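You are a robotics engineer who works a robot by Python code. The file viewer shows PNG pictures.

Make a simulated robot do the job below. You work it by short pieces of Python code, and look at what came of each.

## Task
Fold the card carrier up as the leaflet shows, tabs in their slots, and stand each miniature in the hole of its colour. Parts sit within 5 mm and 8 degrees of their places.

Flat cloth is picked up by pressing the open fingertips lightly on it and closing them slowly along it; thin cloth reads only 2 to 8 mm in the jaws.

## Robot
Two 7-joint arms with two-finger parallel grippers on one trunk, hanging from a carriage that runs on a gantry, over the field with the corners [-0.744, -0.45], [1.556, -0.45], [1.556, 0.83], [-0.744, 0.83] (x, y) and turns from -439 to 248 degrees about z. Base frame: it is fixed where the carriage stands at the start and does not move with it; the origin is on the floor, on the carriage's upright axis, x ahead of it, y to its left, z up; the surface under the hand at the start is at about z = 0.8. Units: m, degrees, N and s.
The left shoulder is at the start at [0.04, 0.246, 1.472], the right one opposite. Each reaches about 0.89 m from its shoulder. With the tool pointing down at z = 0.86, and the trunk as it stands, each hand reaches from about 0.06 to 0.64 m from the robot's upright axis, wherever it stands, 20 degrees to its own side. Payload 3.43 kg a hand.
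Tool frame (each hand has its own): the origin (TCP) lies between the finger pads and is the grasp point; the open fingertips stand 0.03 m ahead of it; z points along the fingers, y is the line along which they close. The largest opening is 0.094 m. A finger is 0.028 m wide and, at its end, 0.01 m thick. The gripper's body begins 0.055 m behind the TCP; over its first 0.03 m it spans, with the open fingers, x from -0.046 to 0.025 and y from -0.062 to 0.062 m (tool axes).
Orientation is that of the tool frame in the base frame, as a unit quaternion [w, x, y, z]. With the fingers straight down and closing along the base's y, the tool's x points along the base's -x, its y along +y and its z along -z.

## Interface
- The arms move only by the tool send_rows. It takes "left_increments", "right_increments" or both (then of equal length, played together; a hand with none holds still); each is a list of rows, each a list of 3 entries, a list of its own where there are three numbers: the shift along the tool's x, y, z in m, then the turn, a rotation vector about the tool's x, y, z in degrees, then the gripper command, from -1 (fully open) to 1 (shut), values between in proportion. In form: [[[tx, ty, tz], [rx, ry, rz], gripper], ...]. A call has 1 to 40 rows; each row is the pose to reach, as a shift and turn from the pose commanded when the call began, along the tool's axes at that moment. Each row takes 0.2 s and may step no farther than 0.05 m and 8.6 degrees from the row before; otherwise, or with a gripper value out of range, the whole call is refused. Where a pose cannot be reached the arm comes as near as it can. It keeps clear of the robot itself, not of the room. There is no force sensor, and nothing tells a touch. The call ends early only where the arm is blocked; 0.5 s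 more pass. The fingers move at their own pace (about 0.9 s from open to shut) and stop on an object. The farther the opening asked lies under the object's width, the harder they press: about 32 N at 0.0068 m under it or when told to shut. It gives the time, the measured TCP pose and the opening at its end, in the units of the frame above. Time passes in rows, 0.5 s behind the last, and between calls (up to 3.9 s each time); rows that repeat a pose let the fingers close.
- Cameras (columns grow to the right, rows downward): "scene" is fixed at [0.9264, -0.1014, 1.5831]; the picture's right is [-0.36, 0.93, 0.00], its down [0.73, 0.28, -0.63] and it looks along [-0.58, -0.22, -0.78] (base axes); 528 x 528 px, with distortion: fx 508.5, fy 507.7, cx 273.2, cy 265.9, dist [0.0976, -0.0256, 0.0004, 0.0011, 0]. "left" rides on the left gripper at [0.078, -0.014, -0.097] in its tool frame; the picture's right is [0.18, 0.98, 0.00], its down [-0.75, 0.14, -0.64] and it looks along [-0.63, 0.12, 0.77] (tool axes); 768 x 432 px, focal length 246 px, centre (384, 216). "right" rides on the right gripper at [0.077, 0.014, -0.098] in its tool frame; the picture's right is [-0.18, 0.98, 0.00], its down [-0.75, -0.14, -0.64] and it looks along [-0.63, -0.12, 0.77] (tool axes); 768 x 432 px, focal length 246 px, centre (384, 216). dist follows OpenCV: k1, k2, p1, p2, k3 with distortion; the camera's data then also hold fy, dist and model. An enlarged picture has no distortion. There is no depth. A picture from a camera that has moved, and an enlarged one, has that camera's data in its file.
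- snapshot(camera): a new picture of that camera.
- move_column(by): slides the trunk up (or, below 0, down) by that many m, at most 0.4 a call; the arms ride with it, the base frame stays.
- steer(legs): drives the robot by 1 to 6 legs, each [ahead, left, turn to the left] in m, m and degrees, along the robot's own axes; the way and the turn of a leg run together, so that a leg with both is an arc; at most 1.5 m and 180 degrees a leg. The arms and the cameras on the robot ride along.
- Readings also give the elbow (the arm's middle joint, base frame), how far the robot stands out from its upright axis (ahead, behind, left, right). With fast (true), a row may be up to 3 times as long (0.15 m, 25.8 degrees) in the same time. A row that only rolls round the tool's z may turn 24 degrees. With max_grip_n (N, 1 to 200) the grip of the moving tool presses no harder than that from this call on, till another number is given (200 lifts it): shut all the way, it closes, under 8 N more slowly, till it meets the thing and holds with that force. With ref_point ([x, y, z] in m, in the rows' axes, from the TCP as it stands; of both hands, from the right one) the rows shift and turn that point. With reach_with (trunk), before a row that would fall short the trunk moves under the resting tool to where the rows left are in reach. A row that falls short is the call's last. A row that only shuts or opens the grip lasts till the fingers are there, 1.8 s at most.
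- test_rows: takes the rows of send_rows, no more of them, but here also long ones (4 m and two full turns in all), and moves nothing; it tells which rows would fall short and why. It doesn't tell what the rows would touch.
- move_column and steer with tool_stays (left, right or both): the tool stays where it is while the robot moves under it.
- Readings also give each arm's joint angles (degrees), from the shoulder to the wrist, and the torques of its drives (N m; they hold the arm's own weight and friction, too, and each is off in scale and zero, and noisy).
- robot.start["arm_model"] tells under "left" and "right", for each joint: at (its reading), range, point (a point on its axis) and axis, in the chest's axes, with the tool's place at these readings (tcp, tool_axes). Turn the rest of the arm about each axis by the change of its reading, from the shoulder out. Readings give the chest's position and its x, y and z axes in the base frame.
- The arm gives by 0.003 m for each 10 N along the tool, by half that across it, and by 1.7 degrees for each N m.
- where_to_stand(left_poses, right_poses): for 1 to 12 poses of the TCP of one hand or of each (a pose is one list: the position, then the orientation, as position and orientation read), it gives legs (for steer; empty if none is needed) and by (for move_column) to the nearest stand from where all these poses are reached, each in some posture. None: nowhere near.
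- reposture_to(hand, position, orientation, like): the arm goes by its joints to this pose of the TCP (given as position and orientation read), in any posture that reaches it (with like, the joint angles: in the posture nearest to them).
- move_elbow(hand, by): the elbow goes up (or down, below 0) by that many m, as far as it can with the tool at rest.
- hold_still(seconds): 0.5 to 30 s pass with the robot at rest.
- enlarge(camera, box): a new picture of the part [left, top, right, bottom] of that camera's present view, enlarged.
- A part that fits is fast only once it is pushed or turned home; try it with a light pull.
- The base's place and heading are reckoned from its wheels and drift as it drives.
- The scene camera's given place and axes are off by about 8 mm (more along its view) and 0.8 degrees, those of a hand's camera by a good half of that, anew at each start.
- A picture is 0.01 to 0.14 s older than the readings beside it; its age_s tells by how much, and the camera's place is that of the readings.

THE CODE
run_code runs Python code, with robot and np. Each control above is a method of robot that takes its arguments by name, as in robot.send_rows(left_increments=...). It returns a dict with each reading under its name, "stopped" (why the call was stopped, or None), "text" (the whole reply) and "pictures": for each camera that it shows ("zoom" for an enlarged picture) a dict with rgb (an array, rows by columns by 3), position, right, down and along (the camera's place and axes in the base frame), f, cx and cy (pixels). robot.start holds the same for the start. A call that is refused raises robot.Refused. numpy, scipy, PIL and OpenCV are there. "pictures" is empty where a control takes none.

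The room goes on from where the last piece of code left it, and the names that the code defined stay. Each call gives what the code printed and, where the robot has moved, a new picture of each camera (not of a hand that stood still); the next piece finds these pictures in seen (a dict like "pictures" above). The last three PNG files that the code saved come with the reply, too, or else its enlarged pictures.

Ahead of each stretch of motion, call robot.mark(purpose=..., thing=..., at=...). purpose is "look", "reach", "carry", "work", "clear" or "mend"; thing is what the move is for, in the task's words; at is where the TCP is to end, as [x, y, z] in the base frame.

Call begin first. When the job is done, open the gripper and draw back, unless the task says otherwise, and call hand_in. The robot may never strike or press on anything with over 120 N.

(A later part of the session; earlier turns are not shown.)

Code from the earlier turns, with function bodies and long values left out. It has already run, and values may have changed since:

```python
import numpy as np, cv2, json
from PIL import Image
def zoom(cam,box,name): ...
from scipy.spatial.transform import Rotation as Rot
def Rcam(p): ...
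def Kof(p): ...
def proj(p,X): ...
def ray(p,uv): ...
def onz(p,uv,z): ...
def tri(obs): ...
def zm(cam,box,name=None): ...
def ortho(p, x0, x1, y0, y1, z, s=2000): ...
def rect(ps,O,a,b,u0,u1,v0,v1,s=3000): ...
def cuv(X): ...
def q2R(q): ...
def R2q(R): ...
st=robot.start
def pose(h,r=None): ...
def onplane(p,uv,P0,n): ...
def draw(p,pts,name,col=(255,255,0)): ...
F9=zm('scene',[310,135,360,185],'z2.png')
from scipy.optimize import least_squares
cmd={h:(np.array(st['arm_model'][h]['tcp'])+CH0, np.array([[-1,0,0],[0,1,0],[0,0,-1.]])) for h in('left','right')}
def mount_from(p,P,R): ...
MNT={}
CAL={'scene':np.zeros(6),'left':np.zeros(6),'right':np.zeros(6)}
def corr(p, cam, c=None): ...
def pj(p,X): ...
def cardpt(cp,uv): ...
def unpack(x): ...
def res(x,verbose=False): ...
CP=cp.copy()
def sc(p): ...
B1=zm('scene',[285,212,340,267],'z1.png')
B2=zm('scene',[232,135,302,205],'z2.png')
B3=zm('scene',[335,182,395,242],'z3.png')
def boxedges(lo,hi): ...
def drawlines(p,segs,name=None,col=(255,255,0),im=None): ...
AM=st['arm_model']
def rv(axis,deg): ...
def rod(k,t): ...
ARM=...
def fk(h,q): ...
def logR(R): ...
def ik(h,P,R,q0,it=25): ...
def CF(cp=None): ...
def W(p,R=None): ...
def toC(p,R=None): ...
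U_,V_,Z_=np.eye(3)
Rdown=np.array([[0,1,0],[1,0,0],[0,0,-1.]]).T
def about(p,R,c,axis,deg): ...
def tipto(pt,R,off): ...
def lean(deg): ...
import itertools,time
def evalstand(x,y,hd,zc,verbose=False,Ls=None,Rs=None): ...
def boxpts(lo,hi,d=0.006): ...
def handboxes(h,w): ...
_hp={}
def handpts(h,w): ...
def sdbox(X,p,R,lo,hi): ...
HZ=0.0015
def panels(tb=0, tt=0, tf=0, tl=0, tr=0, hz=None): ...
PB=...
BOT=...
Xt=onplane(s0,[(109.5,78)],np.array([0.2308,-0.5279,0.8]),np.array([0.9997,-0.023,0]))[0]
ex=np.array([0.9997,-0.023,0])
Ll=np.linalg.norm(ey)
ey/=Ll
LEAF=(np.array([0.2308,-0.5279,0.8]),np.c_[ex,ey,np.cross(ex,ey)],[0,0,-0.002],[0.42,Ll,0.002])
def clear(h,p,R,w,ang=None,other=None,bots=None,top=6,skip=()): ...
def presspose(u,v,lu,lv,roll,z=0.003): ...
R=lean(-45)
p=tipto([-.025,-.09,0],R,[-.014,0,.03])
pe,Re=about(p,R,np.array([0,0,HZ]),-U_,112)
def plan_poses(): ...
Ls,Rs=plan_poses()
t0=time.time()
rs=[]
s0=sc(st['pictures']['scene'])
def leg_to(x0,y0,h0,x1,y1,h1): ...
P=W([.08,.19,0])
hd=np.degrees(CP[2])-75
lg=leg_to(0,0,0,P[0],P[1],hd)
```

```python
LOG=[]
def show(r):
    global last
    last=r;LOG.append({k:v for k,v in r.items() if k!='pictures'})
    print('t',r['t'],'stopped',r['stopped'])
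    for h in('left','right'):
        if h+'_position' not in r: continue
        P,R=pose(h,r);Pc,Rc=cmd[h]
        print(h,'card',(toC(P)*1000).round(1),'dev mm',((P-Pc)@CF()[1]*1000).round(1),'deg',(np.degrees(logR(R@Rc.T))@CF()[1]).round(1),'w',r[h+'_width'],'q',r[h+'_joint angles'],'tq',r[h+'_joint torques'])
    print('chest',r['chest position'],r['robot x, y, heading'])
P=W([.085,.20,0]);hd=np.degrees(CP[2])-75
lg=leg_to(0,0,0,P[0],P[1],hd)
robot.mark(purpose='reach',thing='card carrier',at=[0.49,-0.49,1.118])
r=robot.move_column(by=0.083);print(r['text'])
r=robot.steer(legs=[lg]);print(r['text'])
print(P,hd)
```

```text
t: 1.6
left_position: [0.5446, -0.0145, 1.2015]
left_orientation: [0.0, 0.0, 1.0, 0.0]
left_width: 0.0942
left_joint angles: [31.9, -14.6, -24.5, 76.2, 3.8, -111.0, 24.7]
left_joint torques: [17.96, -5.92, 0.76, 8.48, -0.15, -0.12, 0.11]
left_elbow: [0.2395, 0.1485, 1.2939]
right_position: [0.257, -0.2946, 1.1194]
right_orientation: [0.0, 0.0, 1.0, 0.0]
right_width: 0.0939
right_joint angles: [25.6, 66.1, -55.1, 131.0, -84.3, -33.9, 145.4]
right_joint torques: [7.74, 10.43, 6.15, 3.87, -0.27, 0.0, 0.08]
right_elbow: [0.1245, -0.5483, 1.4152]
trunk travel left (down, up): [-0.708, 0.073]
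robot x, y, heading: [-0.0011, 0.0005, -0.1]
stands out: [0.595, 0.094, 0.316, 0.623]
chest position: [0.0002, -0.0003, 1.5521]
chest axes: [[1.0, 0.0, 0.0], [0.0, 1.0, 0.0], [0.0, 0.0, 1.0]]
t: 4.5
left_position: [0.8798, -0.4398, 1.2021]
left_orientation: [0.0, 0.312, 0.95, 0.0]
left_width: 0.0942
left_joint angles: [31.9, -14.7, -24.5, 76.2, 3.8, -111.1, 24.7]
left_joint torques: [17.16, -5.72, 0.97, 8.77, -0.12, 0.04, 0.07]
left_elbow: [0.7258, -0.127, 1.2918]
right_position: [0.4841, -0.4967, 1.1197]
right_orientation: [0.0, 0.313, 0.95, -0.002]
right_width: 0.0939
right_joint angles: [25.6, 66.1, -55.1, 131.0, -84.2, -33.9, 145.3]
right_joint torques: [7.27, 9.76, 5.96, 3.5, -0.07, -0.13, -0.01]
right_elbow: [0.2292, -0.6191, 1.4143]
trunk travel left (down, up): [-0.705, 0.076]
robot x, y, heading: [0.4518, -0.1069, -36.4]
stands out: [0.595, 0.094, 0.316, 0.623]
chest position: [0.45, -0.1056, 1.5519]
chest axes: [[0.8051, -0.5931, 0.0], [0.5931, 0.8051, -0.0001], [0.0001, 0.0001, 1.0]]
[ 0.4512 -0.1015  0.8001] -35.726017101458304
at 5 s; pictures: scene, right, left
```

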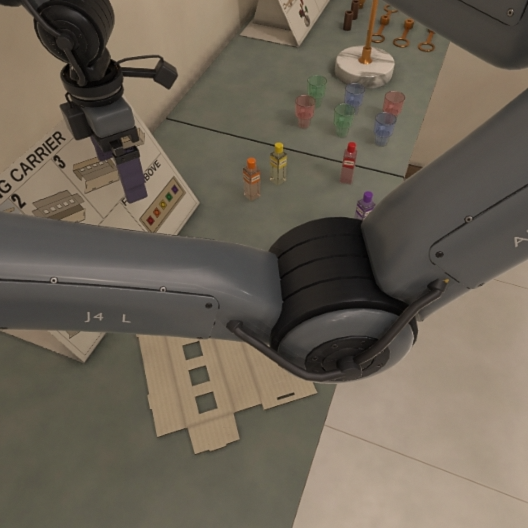

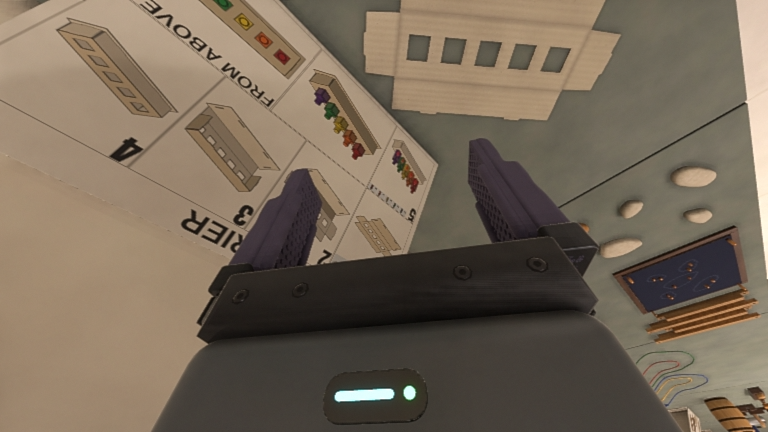

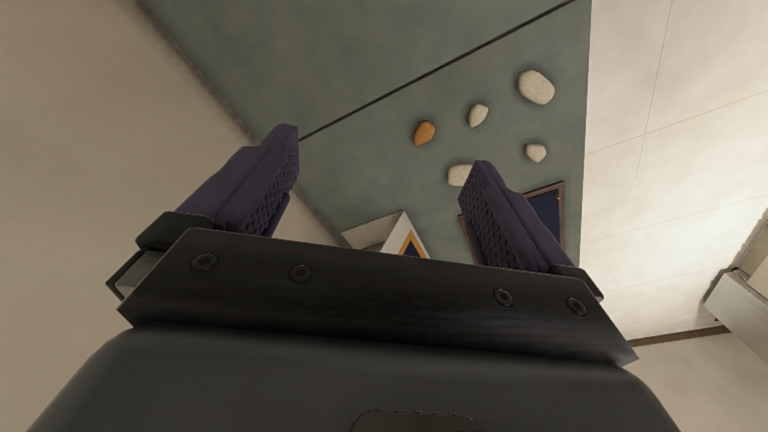

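```python
last=r
Rb=rv(Z_,-36.38);ch=np.array([0.4508,-0.1059,1.555])
for h in('left','right'):
    cmd[h]=(ch+Rb@np.array(AM[h]['tcp']),Rb@np.array([[-1,0,0],[0,1,0],[0,0,-1.]]))
    print(h,cmd[h][0],r[h+'_position'],mount_from(seen[h],*cmd[h])[0],np.degrees(logR(mount_from(seen[h],*cmd[h])[1].T@MNT[h][1])))
CP0=CP.copy()
def poly(pts,closed=False):
    pts=[np.array(p,float) for p in pts];n=len(pts)
    return [(pts[i],pts[(i+1)%n]) for i in range(n if closed else n-1)]
def rectcw(u0,u1,v0,v1): return poly([(u0,v0),(u0,v1),(u1,v1),(u1,v0)],True)
# outlines, card material on the left of each segment (mm)
OUT={'floor':poly([(130,0),(140.5,0),(140.5,90.3),(-140.5,90.3),(-140.5,0),(-130,0)])+rectcw(127.75,132.25,25.3,54.7)+rectcw(-132.25,-127.75,25.3,54.7)+rectcw(55.3,84.7,77.75,82.25)+rectcw(-84.7,-55.3,77.75,82.25),
'back':poly([(-130,0),(-130,-45)])+poly([(130,-45),(130,0)]),
'top':sum([rectcw(c-15,c+15,-100,-70) for c in(-100,-50,0,50,100)],[]),
'front':poly([(-130,-125),(-130,-168.5),(-84,-168.5),(-82,-171.4),(-58,-171.4),(-56,-168.5),(56,-168.5),(58,-171.4),(82,-171.4),(84,-168.5),(130,-168.5),(130,-125)]),
'endL':poly([(130,-122),(173.5,-120),(173.5,-99),(176.4,-97),(176.4,-73),(173.5,-71),(173.5,-50),(130,-48)]),
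'endR':poly([(-130,-48),(-173.5,-50),(-173.5,-71),(-176.4,-73),(-176.4,-97),(-173.5,-99),(-173.5,-120),(-130,-122)])}
def cardsegs(cp,ang=(0,),faces=(0.003,),names=None,creases=False):
    o,Rc=CF(cp);T=panels(*ang);segs=[]
    for k,sg in OUT.items():
        if names and k not in names: continue
        if creases:
            sg=sg+{'back':poly([(-130,0),(130,0)]),'top':poly([(-130,-45),(130,-45),(130,-125),(-130,-125)],True)}.get(k,[])
        for z in faces:
            for a_,b_ in sg:
                f=lambda m:o+Rc@(T[k][0]+T[k][1]@np.array([m[0]/1000,m[1]/1000,z]))
                segs.append((f(a_),f(b_)))
    return segs
from scipy.ndimage import map_coordinates,gaussian_filter
def findedges(q,cp,rad,step=4.0,thr=4):
    I=q['rgb'].astype(float);I=gaussian_filter(I[...,0],0.7);Hh,Ww=I.shape;obs=[]
    for k,sg in OUT.items():
        for a_,b_ in sg:
            L=np.linalg.norm(b_-a_)
            if L<8: continue
            d=(b_-a_)/L;n=np.array([d[1],-d[0]])
            for s in np.arange(3,L-2.9,step):
                m=a_+d*s;uv=pj(q,cardpt(cp,np.array([m,m+d,m+n])))
                t=uv[1]-uv[0];t/=np.linalg.norm(t);nn=np.array([t[1],-t[0]])
                if nn@(uv[2]-uv[0])<0: nn=-nn
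                ss=np.arange(-rad,rad+.01,.25);Pp=uv[0]+ss[:,None]*nn
                if Pp.min()<1 or Pp[:,0].max()>Ww-2 or Pp[:,1].max()>Hh-2: continue
                pr=map_coordinates(I,[Pp[:,1],Pp[:,0]],order=1);g=-np.gradient(pr,.25);i=g.argmax()
                if g[i]<thr or i in(0,len(g)-1): continue
                c=q['rgb'][int(Pp[max(i-8,0),1]),int(Pp[max(i-8,0),0])].astype(float)
                if c[0]<90 or c[0]<1.1*c[2]: continue
                obs.append((m,Pp[i],nn))
    return obs
def fitflat(qs,cp,rads=(10,5,3),free=(0,1,2),pri=None):
    cp=cp.copy();free=list(free)
    for rad in rads:
        ob=[(q,findedges(q,cp,rad)) for q in qs]
        ob=[(q,np.array([o[0] for o in o_]),np.array([o[1] for o in o_]),np.array([o[2] for o in o_])) for q,o_ in ob if len(o_)]
        def f(x):
            c=cp.copy();c[free]=x
            return np.concatenate([((pj(q,cardpt(c,m))-px)*nn).sum(1) for q,m,px,nn in ob])
        s=least_squares(f,cp[free],loss='soft_l1',f_scale=0.7,x_scale=0.001);cp[free]=s.x
    print('n',len(s.fun),'med px',np.median(np.abs(s.fun)).round(2),'cp',cp,np.degrees(cp[2]).round(2))
    return cp,ob
R1=zm('right',[350,0,630,135]);q=corr(R1,'right')
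drawlines(q,cardsegs(CP),'z1.png')
c1,_=fitflat([q],CP,(20,10,5,3));c2,_=fitflat([q],c1,(5,3),(0,1,2,3))
drawlines(q,cardsegs(c2),'z2.png')
S1=zm('scene',[50,40,220,210],'z3.png')
```

```text
left [ 0.8801 -0.44    1.2026] [0.8798, -0.4398, 1.2021] [ 0.0773 -0.014  -0.0982] [0.1181 0.1259 0.0441]
right [ 0.4836 -0.4966  1.1191] [0.4841, -0.4967, 1.1197] [ 0.0777  0.0148 -0.0991] [-0.0239  0.0242 -0.1415]
n 292 med px 0.5 cp [ 0.513  -0.3093  0.6851  0.8031  1.    ] 39.25
n 292 med px 0.49 cp [ 0.5126 -0.3095  0.6851  0.8044  1.    ] 39.26
at 5 s; pictures: z1.png, z2.png, z3.png
```

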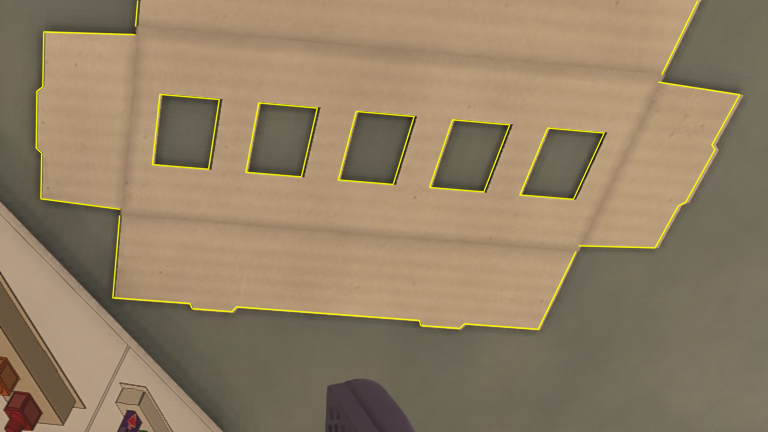

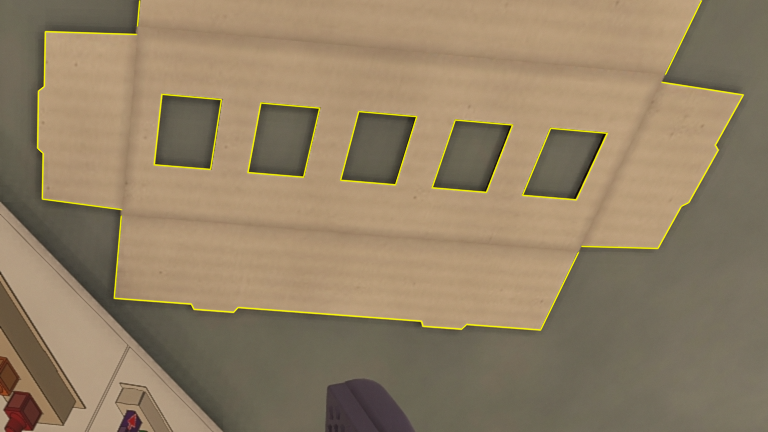

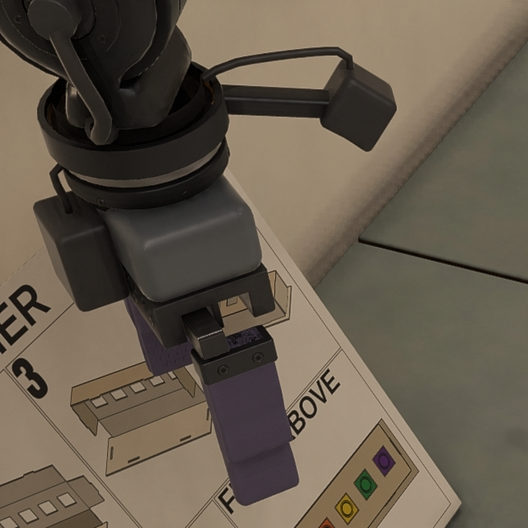

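```python
CP=c1.copy();CP[3]=0.8035
GR={'left':-1.,'right':-1.}
def gw(w): return float(np.clip(1-2*w/0.094,-1,1))
def cur(h): return toC(*cmd[h])
def slerp(Ra,Rb_,s): return Rot.from_rotvec(Rot.from_matrix(Rb_@Ra.T).as_rotvec()*s).as_matrix()@Ra
def ease(n,k=0.25):
    # trapezoid speed profile, n rows
    t=np.linspace(0,1,400);v=np.minimum(np.minimum(t/k,(1-t)/k),1)+0.15;s=np.cumsum(v);s=(s-s[0])/(s[-1]-s[0])
    return np.interp(np.arange(1,n+1)/n,t,s)
def dense(way,blend=0.0,vs=0.03,ws=6.0):
    # way: list of (p,R,g) in the card frame -> dense path with its length in rows
    P=[];Rs_=[];G=[]
    for (p0,R0,g0),(p1,R1,g1) in zip(way[:-1],way[1:]):
        L=max(np.linalg.norm(p1-p0)/vs,np.degrees(np.linalg.norm(logR(R1@R0.T)))/ws,0.05);m=max(int(L*20),1)
        for s in np.arange(m)/m: P.append(p0+(p1-p0)*s);Rs_.append(slerp(R0,R1,s));G.append(g0+(g1-g0)*s)
    P.append(way[-1][0]);Rs_.append(way[-1][1]);G.append(way[-1][2]);P=np.array(P)
    if blend>0:
        k=int(blend*20);Q=P.copy()
        for i in range(len(P)):
            j=min(k,i,len(P)-1-i);Q[i]=P[i-j:i+j+1].mean(0)
        P=Q
    return P,Rs_,G
def sample(d,n):
    P,Rs_,G=d;out=[]
    for s in ease(n)*(len(P)-1):
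        i=min(int(s),len(P)-2);f=s-i
        out.append((P[i]*(1-f)+P[i+1]*f,slerp(Rs_[i],Rs_[i+1],f),G[i]*(1-f)+G[i+1]*f))
    return out
def path(left=None,right=None,n=None,blend=1.0,vs=0.03,ws=6.0):
    D={h:dense([(*cur(h),GR[h])]+w,blend,vs,ws) for h,w in(('left',left),('right',right)) if w}
    n=n or max(2,int(np.ceil(max(len(d[0]) for d in D.values())/20*1.12)))
    return {h:sample(d,n) for h,d in D.items()}
def rows(h,seq):
    p0,R0=cur(h)
    return [[[float(x) for x in R0.T@(p-p0)],[float(x) for x in np.degrees(Rot.from_matrix(R0.T@R).as_rotvec())],float(g)] for p,R,g in seq]
def test(S):
    r=robot.test_rows(**{h+'_increments':rows(h,s) for h,s in S.items()});print(r['text']);return r
def go(S,**kw):
    r=robot.send_rows(**{h+'_increments':rows(h,s) for h,s in S.items()},**kw)
    for h,s in S.items(): cmd[h]=W(s[-1][0],s[-1][1]);GR[h]=s[-1][2]
    show(r)
    if r['stopped']: print(r['text'])
    return r
def chk(S,ang=None,skip=(),top=4,every=1,bots=None):
    for h,s in S.items():
        o='left' if h=='right' else 'right';best={}
        for i in list(range(0,len(s),every))+[len(s)-1]:
            p,R,g=s[i];po,Ro,go_=S[o][i] if o in S else (*cur(o),GR[o])
            for d,n,k in clear(h,p,R,(1-g)*0.047,ang(i) if callable(ang) else ang,(o,po,Ro,(1-go_)*0.047),bots=bots,top=8,skip=skip):
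                if d<best.get((n,k),(1e9,))[0]: best[(n,k)]=(d,i)
        print(h,len(s),sorted([(v,k) for k,v in best.items()])[:top])
R=lean(-45);p=tipto([-.025,-.09,0],R,[-.014,0,.03]);pe,Re=about(p,R,np.array([0,0,HZ]),-U_,112)
for u,v,lu,lv,roll in[(.085,.05,-30,42,-90),(.085,.05,-30,45,-90),(.08,.05,-30,42,-70),(.08,.045,-28,45,-80)]:
    pr,Rr=presspose(u,v,lu,lv,roll)
    print((u,v,lu,lv,roll),clear('left',pr,Rr,0,(112,),('right',pe,Re,0.02),skip=[('tip','floor'),('tip','table'),('fin','floor'),('fin','table')],top=7))
pPress,RPress=presspose(.085,.05,-30,43,-85)
RWeb=lean(-45);pWeb=tipto([-.025,-.09,0],RWeb,[-.014,0,.03])
S=path(left=[(pPress+[0.03,0.02,0.10],RPress,1.),(pPress+[0,0,0.025],RPress,1.)],right=[(pWeb+[0,0,0.08],slerp(cur('right')[1],RWeb,0.85),gw(0.04)),(pWeb+[0,0,0.025],RWeb,gw(0.04))],vs=0.035)
chk(S,(0,),every=2);test(S)
```

```text
(0.085, 0.05, -30, 42, -90) [(13.5, 'body', 'front'), (13.6, 'body', 'top'), (14.1, 'body', 'endL'), (26.8, 'tip+', 'back'), (26.9, 'cam', 'table'), (28.1, 'tip+', 'top'), (29.3, 'body', 'table')]
(0.085, 0.05, -30, 45, -90) [(19.0, 'body', 'front'), (19.0, 'body', 'top'), (19.1, 'body', 'endL'), (24.0, 'cam', 'table'), (25.3, 'body', 'table'), (27.4, 'tip+', 'back'), (28.6, 'tip+', 'top')]
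(0.08, 0.05, -30, 42, -70) [(4.9, 'body', 'top'), (7.5, 'body', 'front'), (12.4, 'body', 'endL'), (15.1, 'cam', 'table'), (19.2, 'tip+', 'back'), (21.3, 'tip+', 'top'), (22.9, 'fin+', 'top')]
(0.08, 0.045, -28, 45, -80) [(9.6, 'body', 'front'), (9.6, 'body', 'top'), (16.1, 'body', 'endL'), (18.8, 'tip+', 'back'), (19.1, 'cam', 'table'), (21.3, 'tip+', 'top'), (23.7, 'fin+', 'top')]
left 23 [((23.4, 22), ('tip-', 'floor')), ((26.4, 22), ('tip-', 'table')), ((29.3, 22), ('tip+', 'floor')), ((32.3, 22), ('tip+', 'table'))]
right 23 [((22.0, 22), ('tip+', 'top')), ((22.0, 22), ('tip-', 'top')), ((25.0, 22), ('tip+', 'table')), ((25.0, 22), ('tip-', 'table'))]
every row is in reach
at 5 s; pictures: scene
```

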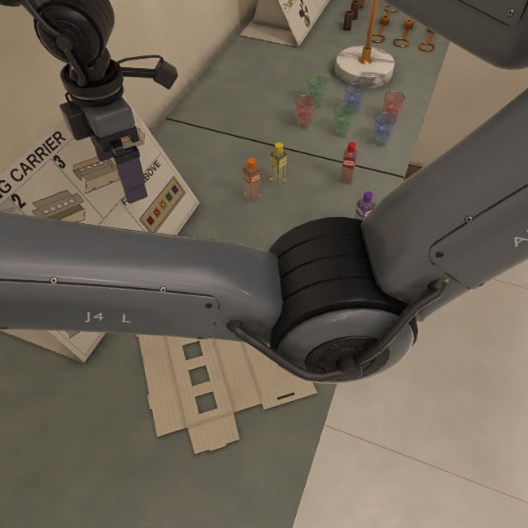

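```python
robot.mark(purpose='reach',thing='card carrier',at=[float(x) for x in W(pWeb)])
r=go(S)
```

```text
t 9.7 stopped None
left card [87.8 63.2 59.2] dev mm [ 0.9 -0.5  0.5] deg [-0.   0.   0.1] w 0.0 q [11.7, 16.3, -120.6, 70.3, 48.3, -23.7, -10.9] tq [0.34, 0.03, 1.24, 5.91, 0.81, 0.49, 0.02]
right card [ -22.8 -101.5   56. ] dev mm [ 2.2 -0.2 -0.1] deg [-0.1  0.1  0.2] w 0.0403 q [42.9, -1.1, -135.0, 18.8, -61.5, 49.0, 134.4] tq [12.94, -0.22, 0.76, -2.81, -1.26, 0.33, -0.02]
chest [0.4505, -0.1058, 1.5514] [0.4522, -0.1072, -36.4]
at 10 s; pictures: scene, right, left
```

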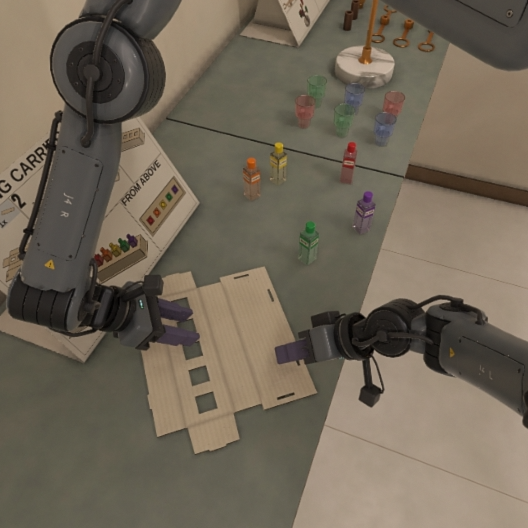

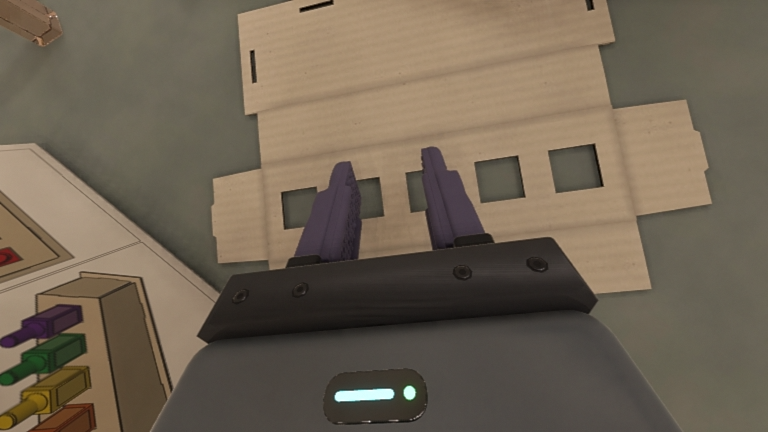

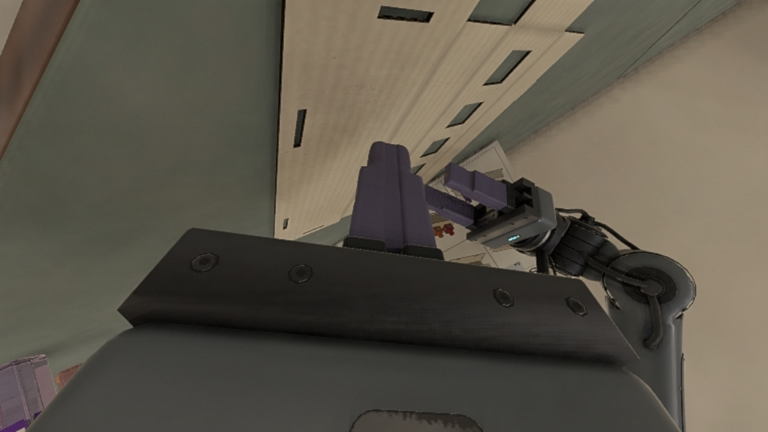

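```python
R2=zm('right',[200,0,730,298]);L2=zm('left',[250,0,650,240]);S2=zm('scene',[120,255,330,465])
for q in(corr(R2,'right'),corr(L2,'left'),corr(S2,'scene')):
    c,_=fitflat([q],CP,(6,4,3),(0,1,2,3))
for h in('left','right'):
    m=mount_from(seen[h],*cmd[h]);print(h,m[0],np.degrees(logR(m[1].T@MNT[h][1])))
R3=zm('right',[310,135,470,225],'z1.png');L3=zm('left',[355,130,495,230],'z2.png');S3=zm('scene',[145,285,215,355],'z3.png');S4=zm('scene',[262,320,332,390])
```

```text
n 278 med px 0.49 cp [ 0.5138 -0.3093  0.6825  0.8038  1.    ] 39.1
n 296 med px 0.47 cp [ 0.517  -0.3076  0.6839  0.8015  1.    ] 39.19
n 371 med px 0.26 cp [ 0.5126 -0.3099  0.6847  0.8049  1.    ] 39.23
left [ 0.0772 -0.0136 -0.0988] [ 0.022   0.0085 -0.0916]
right [ 0.0763  0.0165 -0.0983] [ 0.2777  0.0466 -0.0096]
at 10 s; pictures: z1.png, z2.png, z3.png
```

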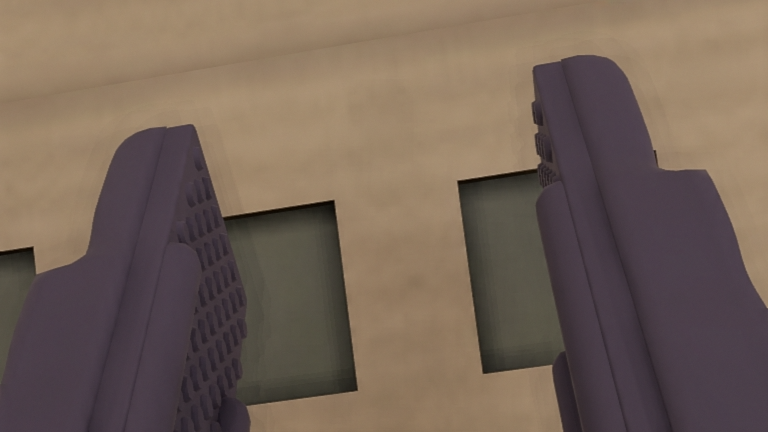

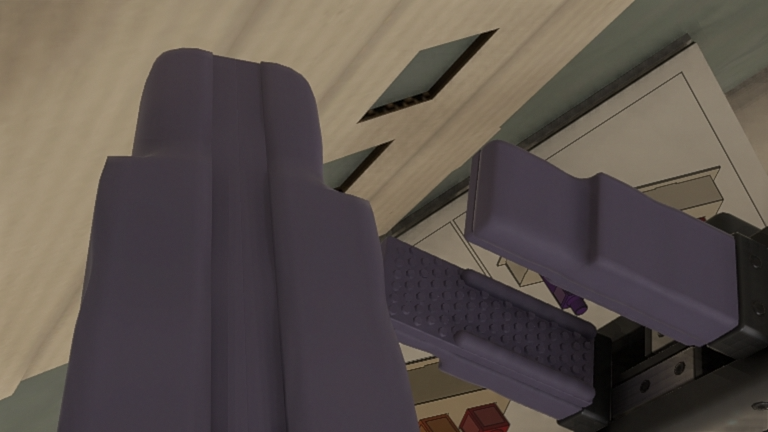

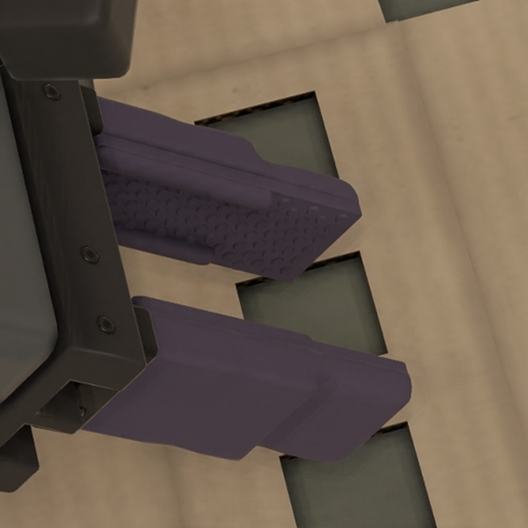

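```python
def pnp(ps,cam,rads=(8,4,3),sp=0.003,sr=0.005):
    c=CAL[cam].copy()
    for rad in rads:
        ob=[(p,findedges(corr(p,cam,c),CP,rad)) for p in ps]
        ob=[(p,cardpt(CP,np.array([o[0] for o in o_])),np.array([o[1] for o in o_]),np.array([o[2] for o in o_])) for p,o_ in ob if len(o_)]
        def f(x): return np.r_[np.concatenate([((pj(corr(p,cam,x),X)-px)*nn).sum(1) for p,X,px,nn in ob]),2*(x-CAL[cam])/([sp]*3+[sr]*3)]
        s=least_squares(f,c,loss='soft_l1',f_scale=0.7,x_scale=0.001);c=s.x
    print(cam,'med',np.median(np.abs(s.fun)).round(2),'dc',c-CAL[cam]);return c
cR=pnp([R2],'right');cL=pnp([L2],'left');cS=pnp([S2],'scene')
qR,qL,qS=corr(R3,'right',cR),corr(L3,'left',cL),corr(S3,'scene',cS)
pr,Rr=cur('right')
for nm,ob in(('-y +x',[(qR,(193,125)),(qS,(361,213))]),('-y -x',[(qR,(246,297)),(qS,(293,281))]),('-y -x L',[(qR,(246,297)),(qS,(293,281)),(qL,(387,236))]),('+y +x',[(qR,(534,66)),(qL,(465,238)),(qS,(405,363))])):
    X,e=tri(ob);print(nm,toC(X)*1000,'tool',(toC(X)-pr)@Rr*1000,np.array(e)*1000)
Image.fromarray(S4['rgb']).save('z1.png')
drawlines(corr(L2,'left',cL),cardsegs(CP),'z2.png')
arc=[(pWeb,RWeb,0.)]+[(*about(pWeb,RWeb,np.array([0,0,HZ]),-U_,t),0.) for t in np.arange(5,116,5)]
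test({'right':arc})
```

```text
right med 0.49 dc [-0.0009 -0.001   0.0003 -0.0039  0.0016 -0.0019]
left med 0.26 dc [-0.0017  0.0022  0.0023 -0.0059  0.0011 -0.0003]
scene med 0.25 dc [ 0.0009  0.0044  0.0012  0.0032 -0.0006  0.0004]
-y +x [-45.5605 -68.8621  45.0847] tool [ 15.1488 -20.5605  30.7447] [0.0662 0.0662]
-y -x [-45.579 -87.336  25.393] tool [-11.8384 -20.579   31.6059] [0.2144 0.2144]
-y -x L [-44.9184 -87.5709  26.7814] tool [-11.0227 -19.9184  30.458 ] [0.3662 0.4356 0.248 ]
+y +x [ -3.0695 -68.7573  45.7291] tool [15.6786 21.9305 30.3632] [0.4511 0.4213 0.3586]
right hand would fall short: row 1, 20, 21, 22, 23, 24 (row 1: joint 3 at its end (1 is at the shoulder); short by 0.007 m and 0.0 degrees; the last pose is in reach with the trunk moved by -0.05 m; with reach_with the robot looks for a place from which the rows are in reach)
at 10 s; pictures: scene, z1.png, z2.png
```

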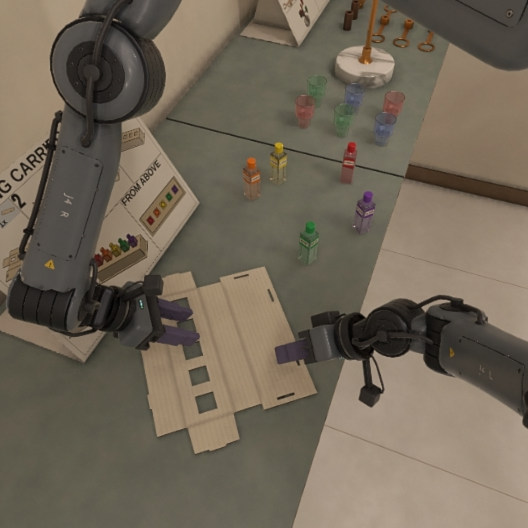

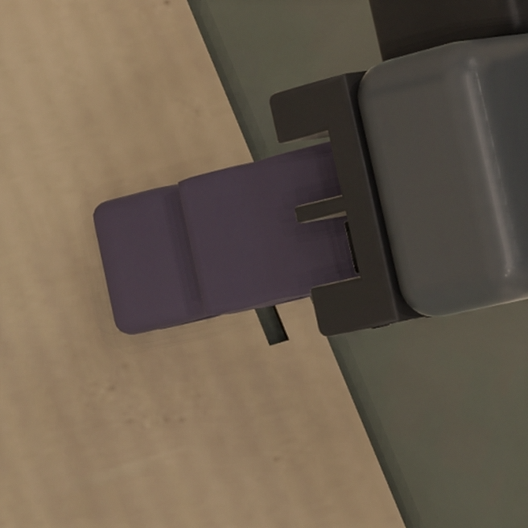

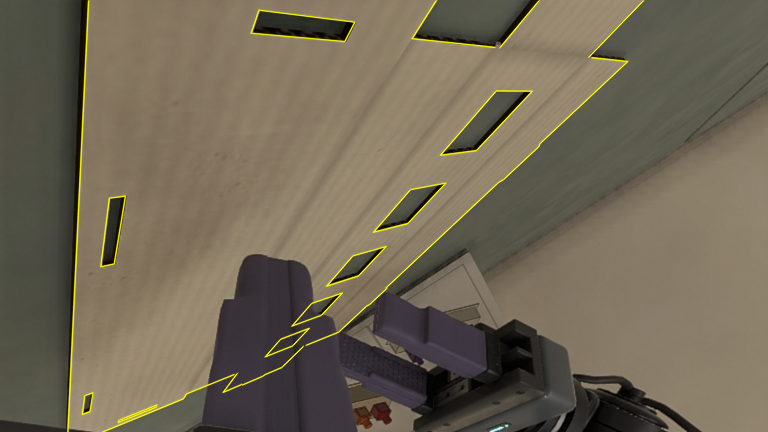

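```python
def shifted(seq,d): return [(p+np.array(d),R,g) for p,R,g in seq]
for dz in(0.03,0.05,0.07,0.09):
    print(dz);test({'right':shifted([(*cur('right'),0.)]+arc,[0,0,dz]),'left':shifted([(pPress,RPress,1.)]*(len(arc)+1),[0,0,dz])})
```

```text
0.03
right hand would fall short: row 22, 23, 24, 25 (row 22: joint 3, 7 at its end (1 is at the shoulder); short by 0.01 m and 5.0 degrees; another posture of the arm reaches the last pose; with reach_with the robot looks for a place from which the rows are in reach)
0.05
right hand would fall short: row 22, 23, 24, 25 (row 22: joint 3, 7 at its end (1 is at the shoulder); short by 0.005 m and 3.0 degrees; another posture of the arm reaches the last pose; with reach_with the robot looks for a place from which the rows are in reach)
0.07
right hand would fall short: row 23, 24, 25 (row 23: joint 3, 6, 7 at its end (1 is at the shoulder); short by 0.011 m and 6.0 degrees; another posture of the arm reaches the last pose; with reach_with the robot looks for a place from which the rows are in reach)
0.09
right hand would fall short: row 22, 23, 24, 25 (row 22: joint 3, 6 at its end (1 is at the shoulder); short by 0.007 m and 4.0 degrees; another posture of the arm reaches the last pose; with reach_with the robot looks for a place from which the rows are in reach)
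at 10 s; pictures: scene
```

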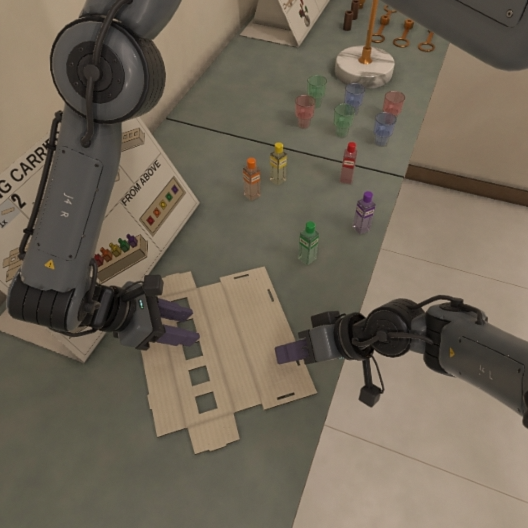

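```python
def chest(r=None):
    r=r or last
    return np.array(r['chest position']),np.array(r['chest axes']).T
print(chest()[1])
def jac(h,q):
    p,r,pts,axs=fk(h,q);return p,r,np.r_[np.cross(axs,p-pts).T,0.2*axs.T],pts
def track(h,q,seq,wt=np.ones(7),d=np.zeros(3),verbose=True):
    c,Rb=chest();lo,hi=ARM[h]['rng'].T;out=[]
    for p,R,g in seq:
        P,Rw=W(p+d,R);P=Rb.T@(P-c);Rw=Rb.T@Rw
        for k in range(12):
            pp,rr,J,pts=jac(h,q);e=np.r_[P-pp,0.2*logR(Rw@rr.T)]
            Wi=np.diag(wt);dq=Wi@J.T@np.linalg.solve(J@Wi@J.T+1e-4*np.eye(6),e);m=np.abs(dq).max()
            q=np.clip(q+dq*min(1,0.05/m if m>0 else 1),lo,hi)
        out.append((q.copy(),np.linalg.norm(e)))
    return out
for h,q0 in(('left',[31.9,-14.7,-24.5,76.2,3.8,-111.1,24.7]),('right',[25.6,66.1,-55.1,131,-84.2,-33.9,145.3])):
    o=track(h,np.radians(q0),S[h]);print(h,np.degrees(o[-1][0]).round(),o[-1][1],last[h+'_joint angles'])
def selfmotion(h,q,sgn,n=400,st_=0.02):
    lo,hi=ARM[h]['rng'].T;P,Rw,_,_=jac(h,q);prev=None;out=[]
    for i in range(n):
        pp,rr,J,pts=jac(h,q);v=np.linalg.svd(J)[2][-1]
        if prev is None: v*=sgn*np.sign(v[2])
        elif v@prev<0: v=-v
        prev=v;q=q+st_*v
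        pp,rr,J,pts=jac(h,q);q=q+np.linalg.pinv(J)@np.r_[P-pp,0.2*logR(Rw@rr.T)]
        if (q<lo).any() or (q>hi).any(): break
        out.append((q.copy(),pts[3]))
    return out
for sg in(1,-1):
    o=selfmotion('right',np.radians(last['right_joint angles']),sg)
    for q,e in o[::12]+o[-1:]: print(sg,np.degrees(q).round(),e)
o=track('right',np.radians(last['right_joint angles']),arc,d=np.array([0,0,0.04]))
for q,e in o[::2]: print(np.degrees(q).round(),round(e,4))
```

```text
[[ 0.805   0.5933  0.    ]
 [-0.5933  0.805   0.    ]
 [ 0.      0.      1.    ]]
left [  23.    9. -143.   69.   54.  -37.    6.] 3.0728518400858347e-16 [11.7, 16.3, -120.6, 70.3, 48.3, -23.7, -10.9]
right [  43.   -1. -134.   19.  -62.   48.  134.] 3.434021584247344e-10 [42.9, -1.1, -135.0, 18.8, -61.5, 49.0, 134.4]
1 [  43.   -1. -135.   20.  -61.   49.  135.] [ 0.2555 -0.2195 -0.2619]
1 [  46.    2. -136.   29.  -55.   47.  142.] [ 0.2695 -0.2385 -0.251 ]
1 [  49.    4. -141.   35.  -48.   48.  149.] [ 0.28   -0.2494 -0.2411]
1 [  51.    4. -146.   40.  -40.   50.  157.] [ 0.2885 -0.2547 -0.2322]
1 [  52.    4. -147.   41.  -38.   50.  159.] [ 0.2898 -0.2552 -0.2308]
-1 [  43.   -1. -135.   18.  -62.   49.  134.] [ 0.2527 -0.2157 -0.2638]
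-1 [  39.   -5. -141.    9.  -63.   56.  132.] [ 0.2343 -0.1954 -0.2746]
-1 [  37.   -8. -147.    3.  -61.   62.  133.] [ 0.2183 -0.1849 -0.2832]
[  43.    2. -118.   19.  -73.   35.  124.] 0.0
[ 41.  23. -92.  58. -71.  -1. 136.] 0.0
[ 39.  31. -91.  77. -65. -14. 144.] 0.0
[ 38.  36. -92.  90. -60. -27. 150.] 0.0
[ 36.  39. -95. 100. -54. -41. 152.] 0.0
[  34.   41. -100.  107.  -44.  -56.  150.] 0.0
[  38.   39. -114.  111.  -23.  -68.  143.] 0.0
[  47.   28. -136.  111.   -5.  -80.  147.] 0.0
[  47.   17. -147.  107.    1.  -92.  156.] 0.0014
[  41.   11. -147.  101.   -9. -103.  168.] 0.0098
[  34.    6. -147.   92.  -13. -112.  172.] 0.0121
[  28.    2. -147.   81.  -12. -115.  172.] 0.0296
at 10 s; pictures: none, as the robot has not moved
```

```python
d=np.array([0,0,0.035])
o=track('right',np.radians(last['right_joint angles']),[(*cur('right'),0)]+arc,d=d)
for q,e in o[:3]: print(np.degrees(q).round(),round(e,4))
for ith in(7,9,11):
    q=o[1+ith][0];print('theta',ith*5,np.degrees(q).round())
    for sg in(1,):
        sm=selfmotion('right',q,sg)
        for q2,e in sm[::20]+sm[-1:]:
            t=track('right',q2,arc[ith:],d=d)
            lo,hi=ARM['right']['rng'].T
            print('  ',np.degrees(q2).round(),e.round(3),'end',np.degrees(t[-1][0]).round(),round(max(x[1] for x in t),4),round(min(np.degrees(np.minimum(x[0]-lo,hi-x[0])).min() for x in t)))
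```

```text
[  44.    9. -102.   30.  -78.   19.  123.] 0.0043
[  43.    0. -124.   19.  -69.   40.  127.] 0.0
[ 40.   8. -92.  25. -78.   8. 118.] 0.0093
theta 35 [ 31.  38. -86.  94. -59. -37. 147.]
   [ 30.  38. -85.  94. -60. -37. 147.] [ 0.187 -0.429 -0.246] end [  24.   -1. -147.   72.  -11. -115.  172.] 0.039 0
   [ 19.  37. -68.  93. -65. -44. 140.] [ 0.146 -0.424 -0.27 ] end [  24.   -1. -147.   72.  -11. -115.  172.] 0.0732 0
   [  9.  33. -52.  92. -70. -51. 132.] [ 0.104 -0.409 -0.292] end [  24.   -1. -147.   72.  -11. -115.  172.] 0.1278 0
   [ -1.  27. -37.  91. -73. -60. 123.] [ 0.062 -0.382 -0.311] end [  26.   -3. -147.   74.   -1. -115.  169.] 0.1898 0
   [ -8.  19. -23.  91. -74. -69. 111.] [ 0.023 -0.345 -0.325] end [  30.   -6. -147.   78.   13. -115.  161.] 0.2377 0
   [-14.  11. -12.  92. -69. -77.  96.] [-0.009 -0.306 -0.331] end [  33.   -9. -147.   82.   22. -115.  156.] 0.2489 0
   [-18.   6.  -7.  94. -57. -81.  79.] [-0.034 -0.28  -0.33 ] end [-23.   3. -80.  44.  84.  -2.  54.] 0.0938 0
   [-21.   4.  -6.  97. -42. -83.  63.] [-0.052 -0.265 -0.327] end [-29.   1. -64.  49.  84.  14.  49.] 0.0195 0
   [-23.   2.  -7.  98. -26. -84.  47.] [-0.065 -0.255 -0.324] end [-29.   1. -64.  49.  84.  14.  49.] 0.0091 0
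   [-24.   1.  -9.  99.  -9. -84.  32.] [-0.072 -0.246 -0.321] end [-29.   1. -64.  49.  84.  14.  49.] 0.009 0
   [-25.  -0. -12.  99.   8. -84.  17.] [-0.073 -0.238 -0.321] end [-32.   0. -56.  52.  80.  21.  46.] 0.0 4
   [-24.  -2. -14.  98.  25. -84.   2.] [-0.07  -0.228 -0.322] end [-41.  -4. -36.  62.  61.  37.  32.] 0.0 19
   [-23.  -4. -15.  97.  42. -83. -14.] [-0.061 -0.214 -0.323] end [-46. -10. -20.  68.  40.  45.  16.] 0.0 13
   [-21.  -8. -14.  94.  57. -81. -30.] [-0.049 -0.193 -0.324] end [-49. -15. -10.  71.  22.  49.   3.] 0.0 5
   [-18. -14.  -9.  92.  69. -77. -47.] [-0.035 -0.16  -0.321] end [-50. -17.  -6.  72.  15.  50.  -2.] 0.0008 0
   [-16. -23.  -0.  91.  74. -69. -62.] [-0.017 -0.116 -0.309] end [-50. -17.  -6.  72.  15.  50.  -2.] 0.0042 0
theta 45 [ 29.  41. -89. 103. -50. -51. 147.]
   [ 28.  41. -88. 103. -50. -51. 146.] [ 0.171 -0.443 -0.244] end [  24.   -1. -147.   72.  -11. -115.  172.] 0.039 0
   [ 16.  40. -73. 102. -52. -56. 136.] [ 0.125 -0.443 -0.264] end [  24.   -1. -147.   72.  -11. -115.  172.] 0.074 0
   [  4.  38. -57. 102. -53. -61. 125.] [ 0.077 -0.433 -0.282] end [  24.   -1. -147.   72.  -10. -115.  172.] 0.1319 0
   [ -6.  33. -44. 103. -50. -66. 112.] [ 0.029 -0.414 -0.295] end [  27.   -4. -147.   75.    3. -115.  167.] 0.2026 0
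   [-15.  28. -33. 103. -43. -70.  96.] [-0.014 -0.39  -0.304] end [  32.   -8. -147.   81.   19. -115.  158.] 0.247 0
   [-21.  23. -27. 104. -32. -73.  79.] [-0.048 -0.365 -0.307] end [-28.   2. -64.  49.  84.  13.  50.] 0.054 0
   [-25.  18. -24. 105. -19. -74.  62.] [-0.072 -0.341 -0.307] end [-29.   1. -64.  49.  84.  14.  49.] 0.0091 0
   [-28.  14. -22. 106.  -5. -75.  45.] [-0.089 -0.317 -0.307] end [-29.   1. -64.  49.  84.  14.  49.] 0.0091 0
   [-29.  10. -22. 106.  10. -75.  28.] [-0.1   -0.292 -0.307] end [-29.   1. -62.  50.  84.  16.  49.] 0.0007 0
   [-30.   4. -21. 105.  24. -74.  11.] [-0.106 -0.261 -0.307] end [-38.  -3. -42.  58.  69.  32.  37.] 0.0 15
   [-31.  -2. -18. 104.  37. -72.  -7.] [-0.107 -0.223 -0.306] end [-45.  -8. -26.  66.  48.  43.  22.] 0.0 15
   [-31. -11. -13. 103.  47. -68. -24.] [-0.102 -0.175 -0.301] end [-49. -13. -13.  70.  28.  48.   8.] 0.0 9
   [-30. -22.  -5. 102.  52. -63. -41.] [-0.089 -0.118 -0.288] end [-50. -17.  -6.  72.  15.  50.  -2.] 0.0006 0
   [-30. -23.  -4. 102.  52. -62. -43.] [-0.087 -0.112 -0.286] end [-50. -17.  -6.  72.  15.  50.  -2.] 0.0009 0
theta 55 [ 29.  42. -99. 108. -32. -63. 139.]
   [ 29.  42. -98. 108. -31. -63. 138.] [ 0.166 -0.451 -0.241] end [  24.   -1. -147.   72.  -11. -115.  172.] 0.039 0
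   [ 17.  44. -86. 109. -26. -66. 124.] [ 0.121 -0.459 -0.253] end [  24.   -1. -147.   72.  -11. -115.  172.] 0.0798 0
   [  6.  44. -75. 109. -18. -67. 109.] [ 0.078 -0.459 -0.263] end [  24.   -1. -147.   73.   -8. -115.  172.] 0.1589 0
   [ -3.  42. -65. 109.  -9. -68.  94.] [ 0.037 -0.451 -0.271] end [  31.   -7. -147.   80.   16. -115.  159.] 0.2429 0
   [-12.  38. -57. 109.   1. -68.  77.] [-0.001 -0.437 -0.279] end [-29.   1. -64.  49.  84.  14.  49.] 0.0338 0
   [-19.  34. -50. 109.  12. -68.  60.] [-0.038 -0.414 -0.286] end [-29.   1. -64.  49.  84.  14.  49.] 0.0091 0
   [-25.  27. -43. 109.  22. -67.  43.] [-0.073 -0.381 -0.291] end [-29.   1. -64.  49.  84.  14.  49.] 0.0089 0
   [-31.  18. -36. 109.  30. -64.  26.] [-0.105 -0.336 -0.294] end [-32.   0. -55.  53.  80.  22.  46.] 0.0 4
   [-35.   8. -28. 108.  35. -61.   9.] [-0.132 -0.279 -0.292] end [-40.  -4. -38.  61.  64.  36.  34.] 0.0 19
   [-39.  -4. -19. 108.  37. -57.  -8.] [-0.147 -0.212 -0.282] end [-46.  -9. -23.  67.  44.  44.  19.] 0.0 14
   [-40. -18. -10. 108.  36. -52. -23.] [-0.145 -0.139 -0.265] end [-49. -15. -10.  71.  23.  49.   4.] 0.0 5
   [-41. -22.  -6. 108.  35. -51. -28.] [-0.139 -0.114 -0.257] end [-50. -17.  -6.  72.  15.  49.  -1.] 0.0 0
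at 10 s; pictures: none, as the robot has not moved
```

```python
# calibrated mounts: pose of the camera in the tool frame, tied to the fingertips as they are seen
def toolpose(p,cam,c):
    q=corr(p,cam,c);q0=corr(dict(position=MNT[cam][0],right=MNT[cam][1][0],down=MNT[cam][1][1],along=MNT[cam][1][2]),cam)
    Rm=np.array([q0['right'],q0['down'],q0['along']]);Rq=np.array([q['right'],q['down'],q['along']])
    R=Rq.T@Rm;return toC(q['position']-R@q0['position'],R)
for h,p_,c_ in(('left',L2,cL),('right',R2,cR)):
    p,R=toolpose(p_,h,c_);print(h,(p-cur(h)[0])*1000,np.degrees(logR(R@cur(h)[1].T)))
robot.mark(purpose='reach',thing='card carrier',at=[float(x) for x in W(pWeb)])
r=robot.move_column(by=-0.04,tool_stays='both');show(r)
R2=zm('right',[200,0,730,298]);L2=zm('left',[250,0,650,240])
cR=pnp([R2],'right');cL=pnp([L2],'left')
for h,p_,c_ in(('left',L2,cL),('right',R2,cR)):
    p,R=toolpose(p_,h,c_);print(h,(p-cur(h)[0])*1000,np.degrees(logR(R@cur(h)[1].T)))
```

```text
left [-3.3577  1.4583  2.5573] [-0.0819  0.3451 -0.0543]
right [ 1.3975 -0.7648 -0.3371] [-0.1731  0.1167  0.333 ]
t 11.2 stopped None
left card [87.9 63.1 59.5] dev mm [ 1.  -0.5  0.8] deg [-0.   0.   0.1] w 0.0 q [13.9, 18.8, -122.0, 78.5, 50.5, -27.4, -14.6] tq [0.48, -0.8, 1.53, 5.73, 0.69, 0.67, 0.05]
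right card [ -23.7 -102.3   56.1] dev mm [ 1.3 -1.  -0. ] deg [-0.1  0.3  0.2] w 0.0403 q [40.7, -4.2, -110.9, 3.9, -81.1, 29.7, 111.4] tq [13.95, -0.94, -0.14, -1.93, -1.52, 0.26, 0.04]
chest [0.4511, -0.1047, 1.5239] [0.4522, -0.1072, -36.4]
right med 0.49 dc [-0.0007 -0.0012  0.0003 -0.004   0.0017 -0.0021]
left med 0.25 dc [-0.0017  0.0022  0.0022 -0.0058  0.0012 -0.0004]
left [-3.1933  1.5265  2.8646] [-0.0623  0.3072 -0.0836]
right [ 1.1978 -0.2335 -0.4659] [-0.183   0.1485  0.3282]
at 11 s; pictures: scene, 065_zoom.png, 066_zoom.png
```

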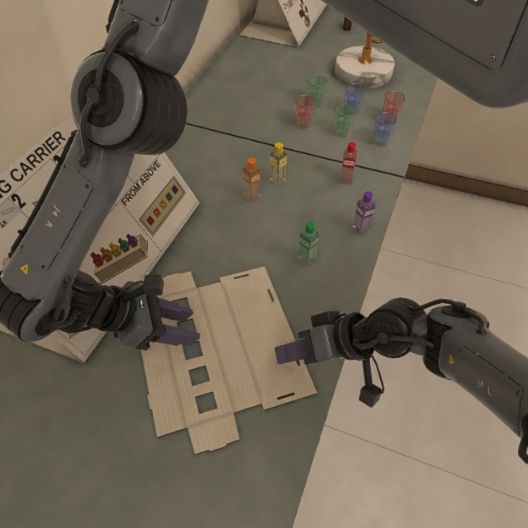

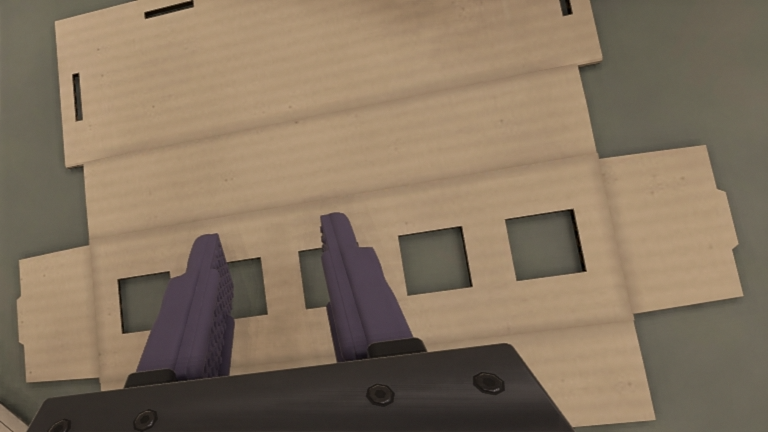

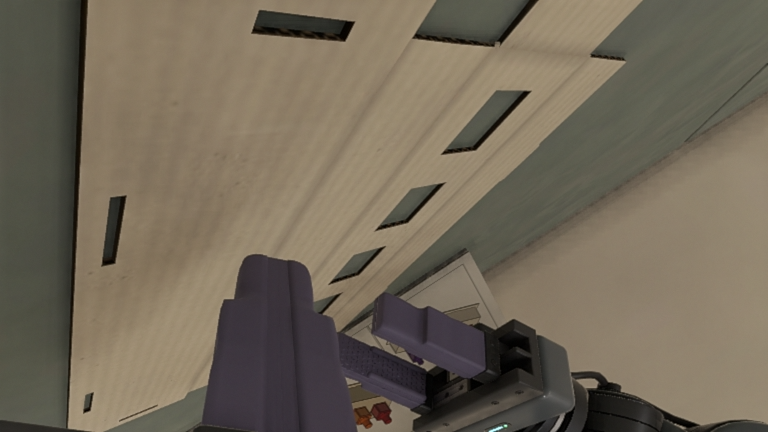

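```python
print(r['text'])
test({'right':arc[:14]})
for sg in(1,-1):
    o=selfmotion('right',np.radians(last['right_joint angles']),sg)
    for q,e in o[::8]+o[-1:]: print(sg,np.degrees(q).round(),e)
c,Rb=chest();P,Rw=cmd['right']
q,err,m,pts=ik('right',Rb.T@(P-c),Rb.T@Rw,np.radians([11,-6,9,37,1,-92,10]));print(np.degrees(q),err)
for sg in(1,-1):
    o=selfmotion('right',q,sg)
    for q2,e in o[::20]+o[-1:]: print(sg,np.degrees(q2).round(),e)
```

```text
t: 11.2
left_position: [0.5411, -0.2048, 0.86]
left_orientation: [0.391, 0.847, 0.345, -0.102]
left_width: 0.0
left_joint angles: [13.9, 18.8, -122.0, 78.5, 50.5, -27.4, -14.6]
left_joint torques: [0.48, -0.8, 1.53, 5.73, 0.69, 0.67, 0.05]
left_elbow: [0.7319, 0.1005, 1.2012]
right_position: [0.5594, -0.4035, 0.8566]
right_orientation: [-0.346, 0.395, 0.835, 0.161]
right_width: 0.0403
right_joint angles: [40.7, -4.2, -110.9, 3.9, -81.1, 29.7, 111.4]
right_joint torques: [13.95, -0.94, -0.14, -1.93, -1.52, 0.26, 0.04]
right_elbow: [0.5389, -0.4113, 1.2608]
right hand out of reach, approached as far as the arm can: row 1
trunk travel left (down, up): [-0.674, 0.107]
robot x, y, heading: [0.4522, -0.1072, -36.4]
stands out: [0.503, 0.094, 0.414, 0.308]
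chest position: [0.4511, -0.1047, 1.5239]
chest axes: [[0.805, -0.5933, 0.0], [0.5933, 0.805, -0.0001], [0.0, 0.0001, 1.0]]
every row is in reach
1 [  41.   -4. -110.    4.  -81.   29.  111.] [ 0.2512 -0.1933 -0.2615]
1 [  41.   -2. -104.    6.  -82.   23.  111.] [ 0.2559 -0.203  -0.2594]
1 [ 41.   0. -98.  10. -82.  17. 111.] [ 0.2594 -0.2155 -0.2582]
1 [ 41.   3. -95.  16. -82.  14. 114.] [ 0.2616 -0.2343 -0.2578]
1 [ 42.   6. -98.  22. -80.  16. 118.] [ 0.2638 -0.2487 -0.2562]
1 [  43.    7. -103.   27.  -78.   20.  122.] [ 0.267  -0.2582 -0.2532]
1 [  44.    8. -108.   31.  -75.   24.  126.] [ 0.271  -0.2656 -0.249 ]
1 [  46.    9. -113.   34.  -72.   28.  130.] [ 0.2758 -0.2716 -0.244 ]
1 [  48.   10. -118.   38.  -68.   31.  134.] [ 0.281  -0.2762 -0.2382]
1 [  50.   10. -123.   41.  -64.   34.  138.] [ 0.2866 -0.2796 -0.232 ]
1 [  51.   10. -128.   44.  -59.   37.  143.] [ 0.2922 -0.2819 -0.2255]
1 [  53.   10. -132.   47.  -54.   39.  147.] [ 0.2979 -0.283  -0.2188]
1 [  55.   10. -137.   49.  -49.   42.  152.] [ 0.3033 -0.283  -0.2122]
1 [  57.    9. -141.   52.  -43.   43.  157.] [ 0.3085 -0.2819 -0.2059]
1 [  58.    9. -146.   54.  -38.   45.  162.] [ 0.3133 -0.2798 -0.1999]
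1 [  59.    8. -147.   54.  -36.   45.  163.] [ 0.3144 -0.2792 -0.1984]
-1 [  41.   -4. -112.    4.  -81.   30.  111.] [ 0.2498 -0.1912 -0.2621]
-1 [  40.   -6. -116.    2.  -81.   35.  112.] [ 0.2454 -0.1853 -0.2643]
[   3.3411   -7.3952    5.2259   58.769     4.5986 -105.7247    7.7051] 4.3456146451909073e-13
1 [   3.   -7.    6.   59.    4. -106.    8.] [ 0.0906 -0.2053 -0.3339]
1 [   4.   -8.   11.   58.  -14. -106.   22.] [ 0.0929 -0.2038 -0.3334]
1 [   6.   -9.   17.   55.  -31. -106.   36.] [ 0.1024 -0.2048 -0.3319]
1 [   8.   -8.   22.   50.  -47. -106.   50.] [ 0.1185 -0.2105 -0.3291]
1 [  12.   -6.   24.   42.  -63. -105.   64.] [ 0.141  -0.2236 -0.3241]
1 [ 17.  -2.  20.  31. -74. -99.  77.] [ 0.1693 -0.2454 -0.3147]
1 [ 22.   2.   8.  22. -80. -87.  85.] [ 0.1972 -0.2637 -0.3012]
1 [ 27.   5.  -7.  16. -82. -72.  89.] [ 0.2214 -0.2696 -0.2869]
1 [ 32.   5. -22.  10. -82. -57.  92.] [ 0.2427 -0.2643 -0.2727]
1 [ 37.   3. -36.   3. -81. -43.  91.] [ 0.2627 -0.2464 -0.2572]
-1 [   3.   -7.    5.   59.    5. -106.    7.] [ 0.0908 -0.2055 -0.3339]
-1 [   4.   -7.   -0.   57.   23. -106.   -7.] [ 0.0968 -0.2075 -0.3332]
-1 [   7.   -6.   -5.   53.   40. -106.  -20.] [ 0.1103 -0.2078 -0.3307]
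-1 [  10.   -6.   -8.   46.   56. -106.  -35.] [ 0.1314 -0.2043 -0.325 ]
-1 [  16.   -8.   -7.   36.   70. -102.  -48.] [ 0.1603 -0.1948 -0.3141]
-1 [ 22. -11.   3.  26.  78. -93. -59.] [ 0.1925 -0.1838 -0.2977]
-1 [ 27. -12.  17.  19.  81. -79. -65.] [ 0.2193 -0.1821 -0.282 ]
-1 [ 32. -12.  33.  13.  82. -65. -68.] [ 0.2407 -0.1905 -0.269 ]
-1 [ 37. -10.  49.   7.  82. -50. -69.] [ 0.2577 -0.209  -0.2588]
-1 [ 39.  -8.  55.   2.  80. -43. -68.] [ 0.2658 -0.2249 -0.2536]
at 11 s; pictures: scene
```

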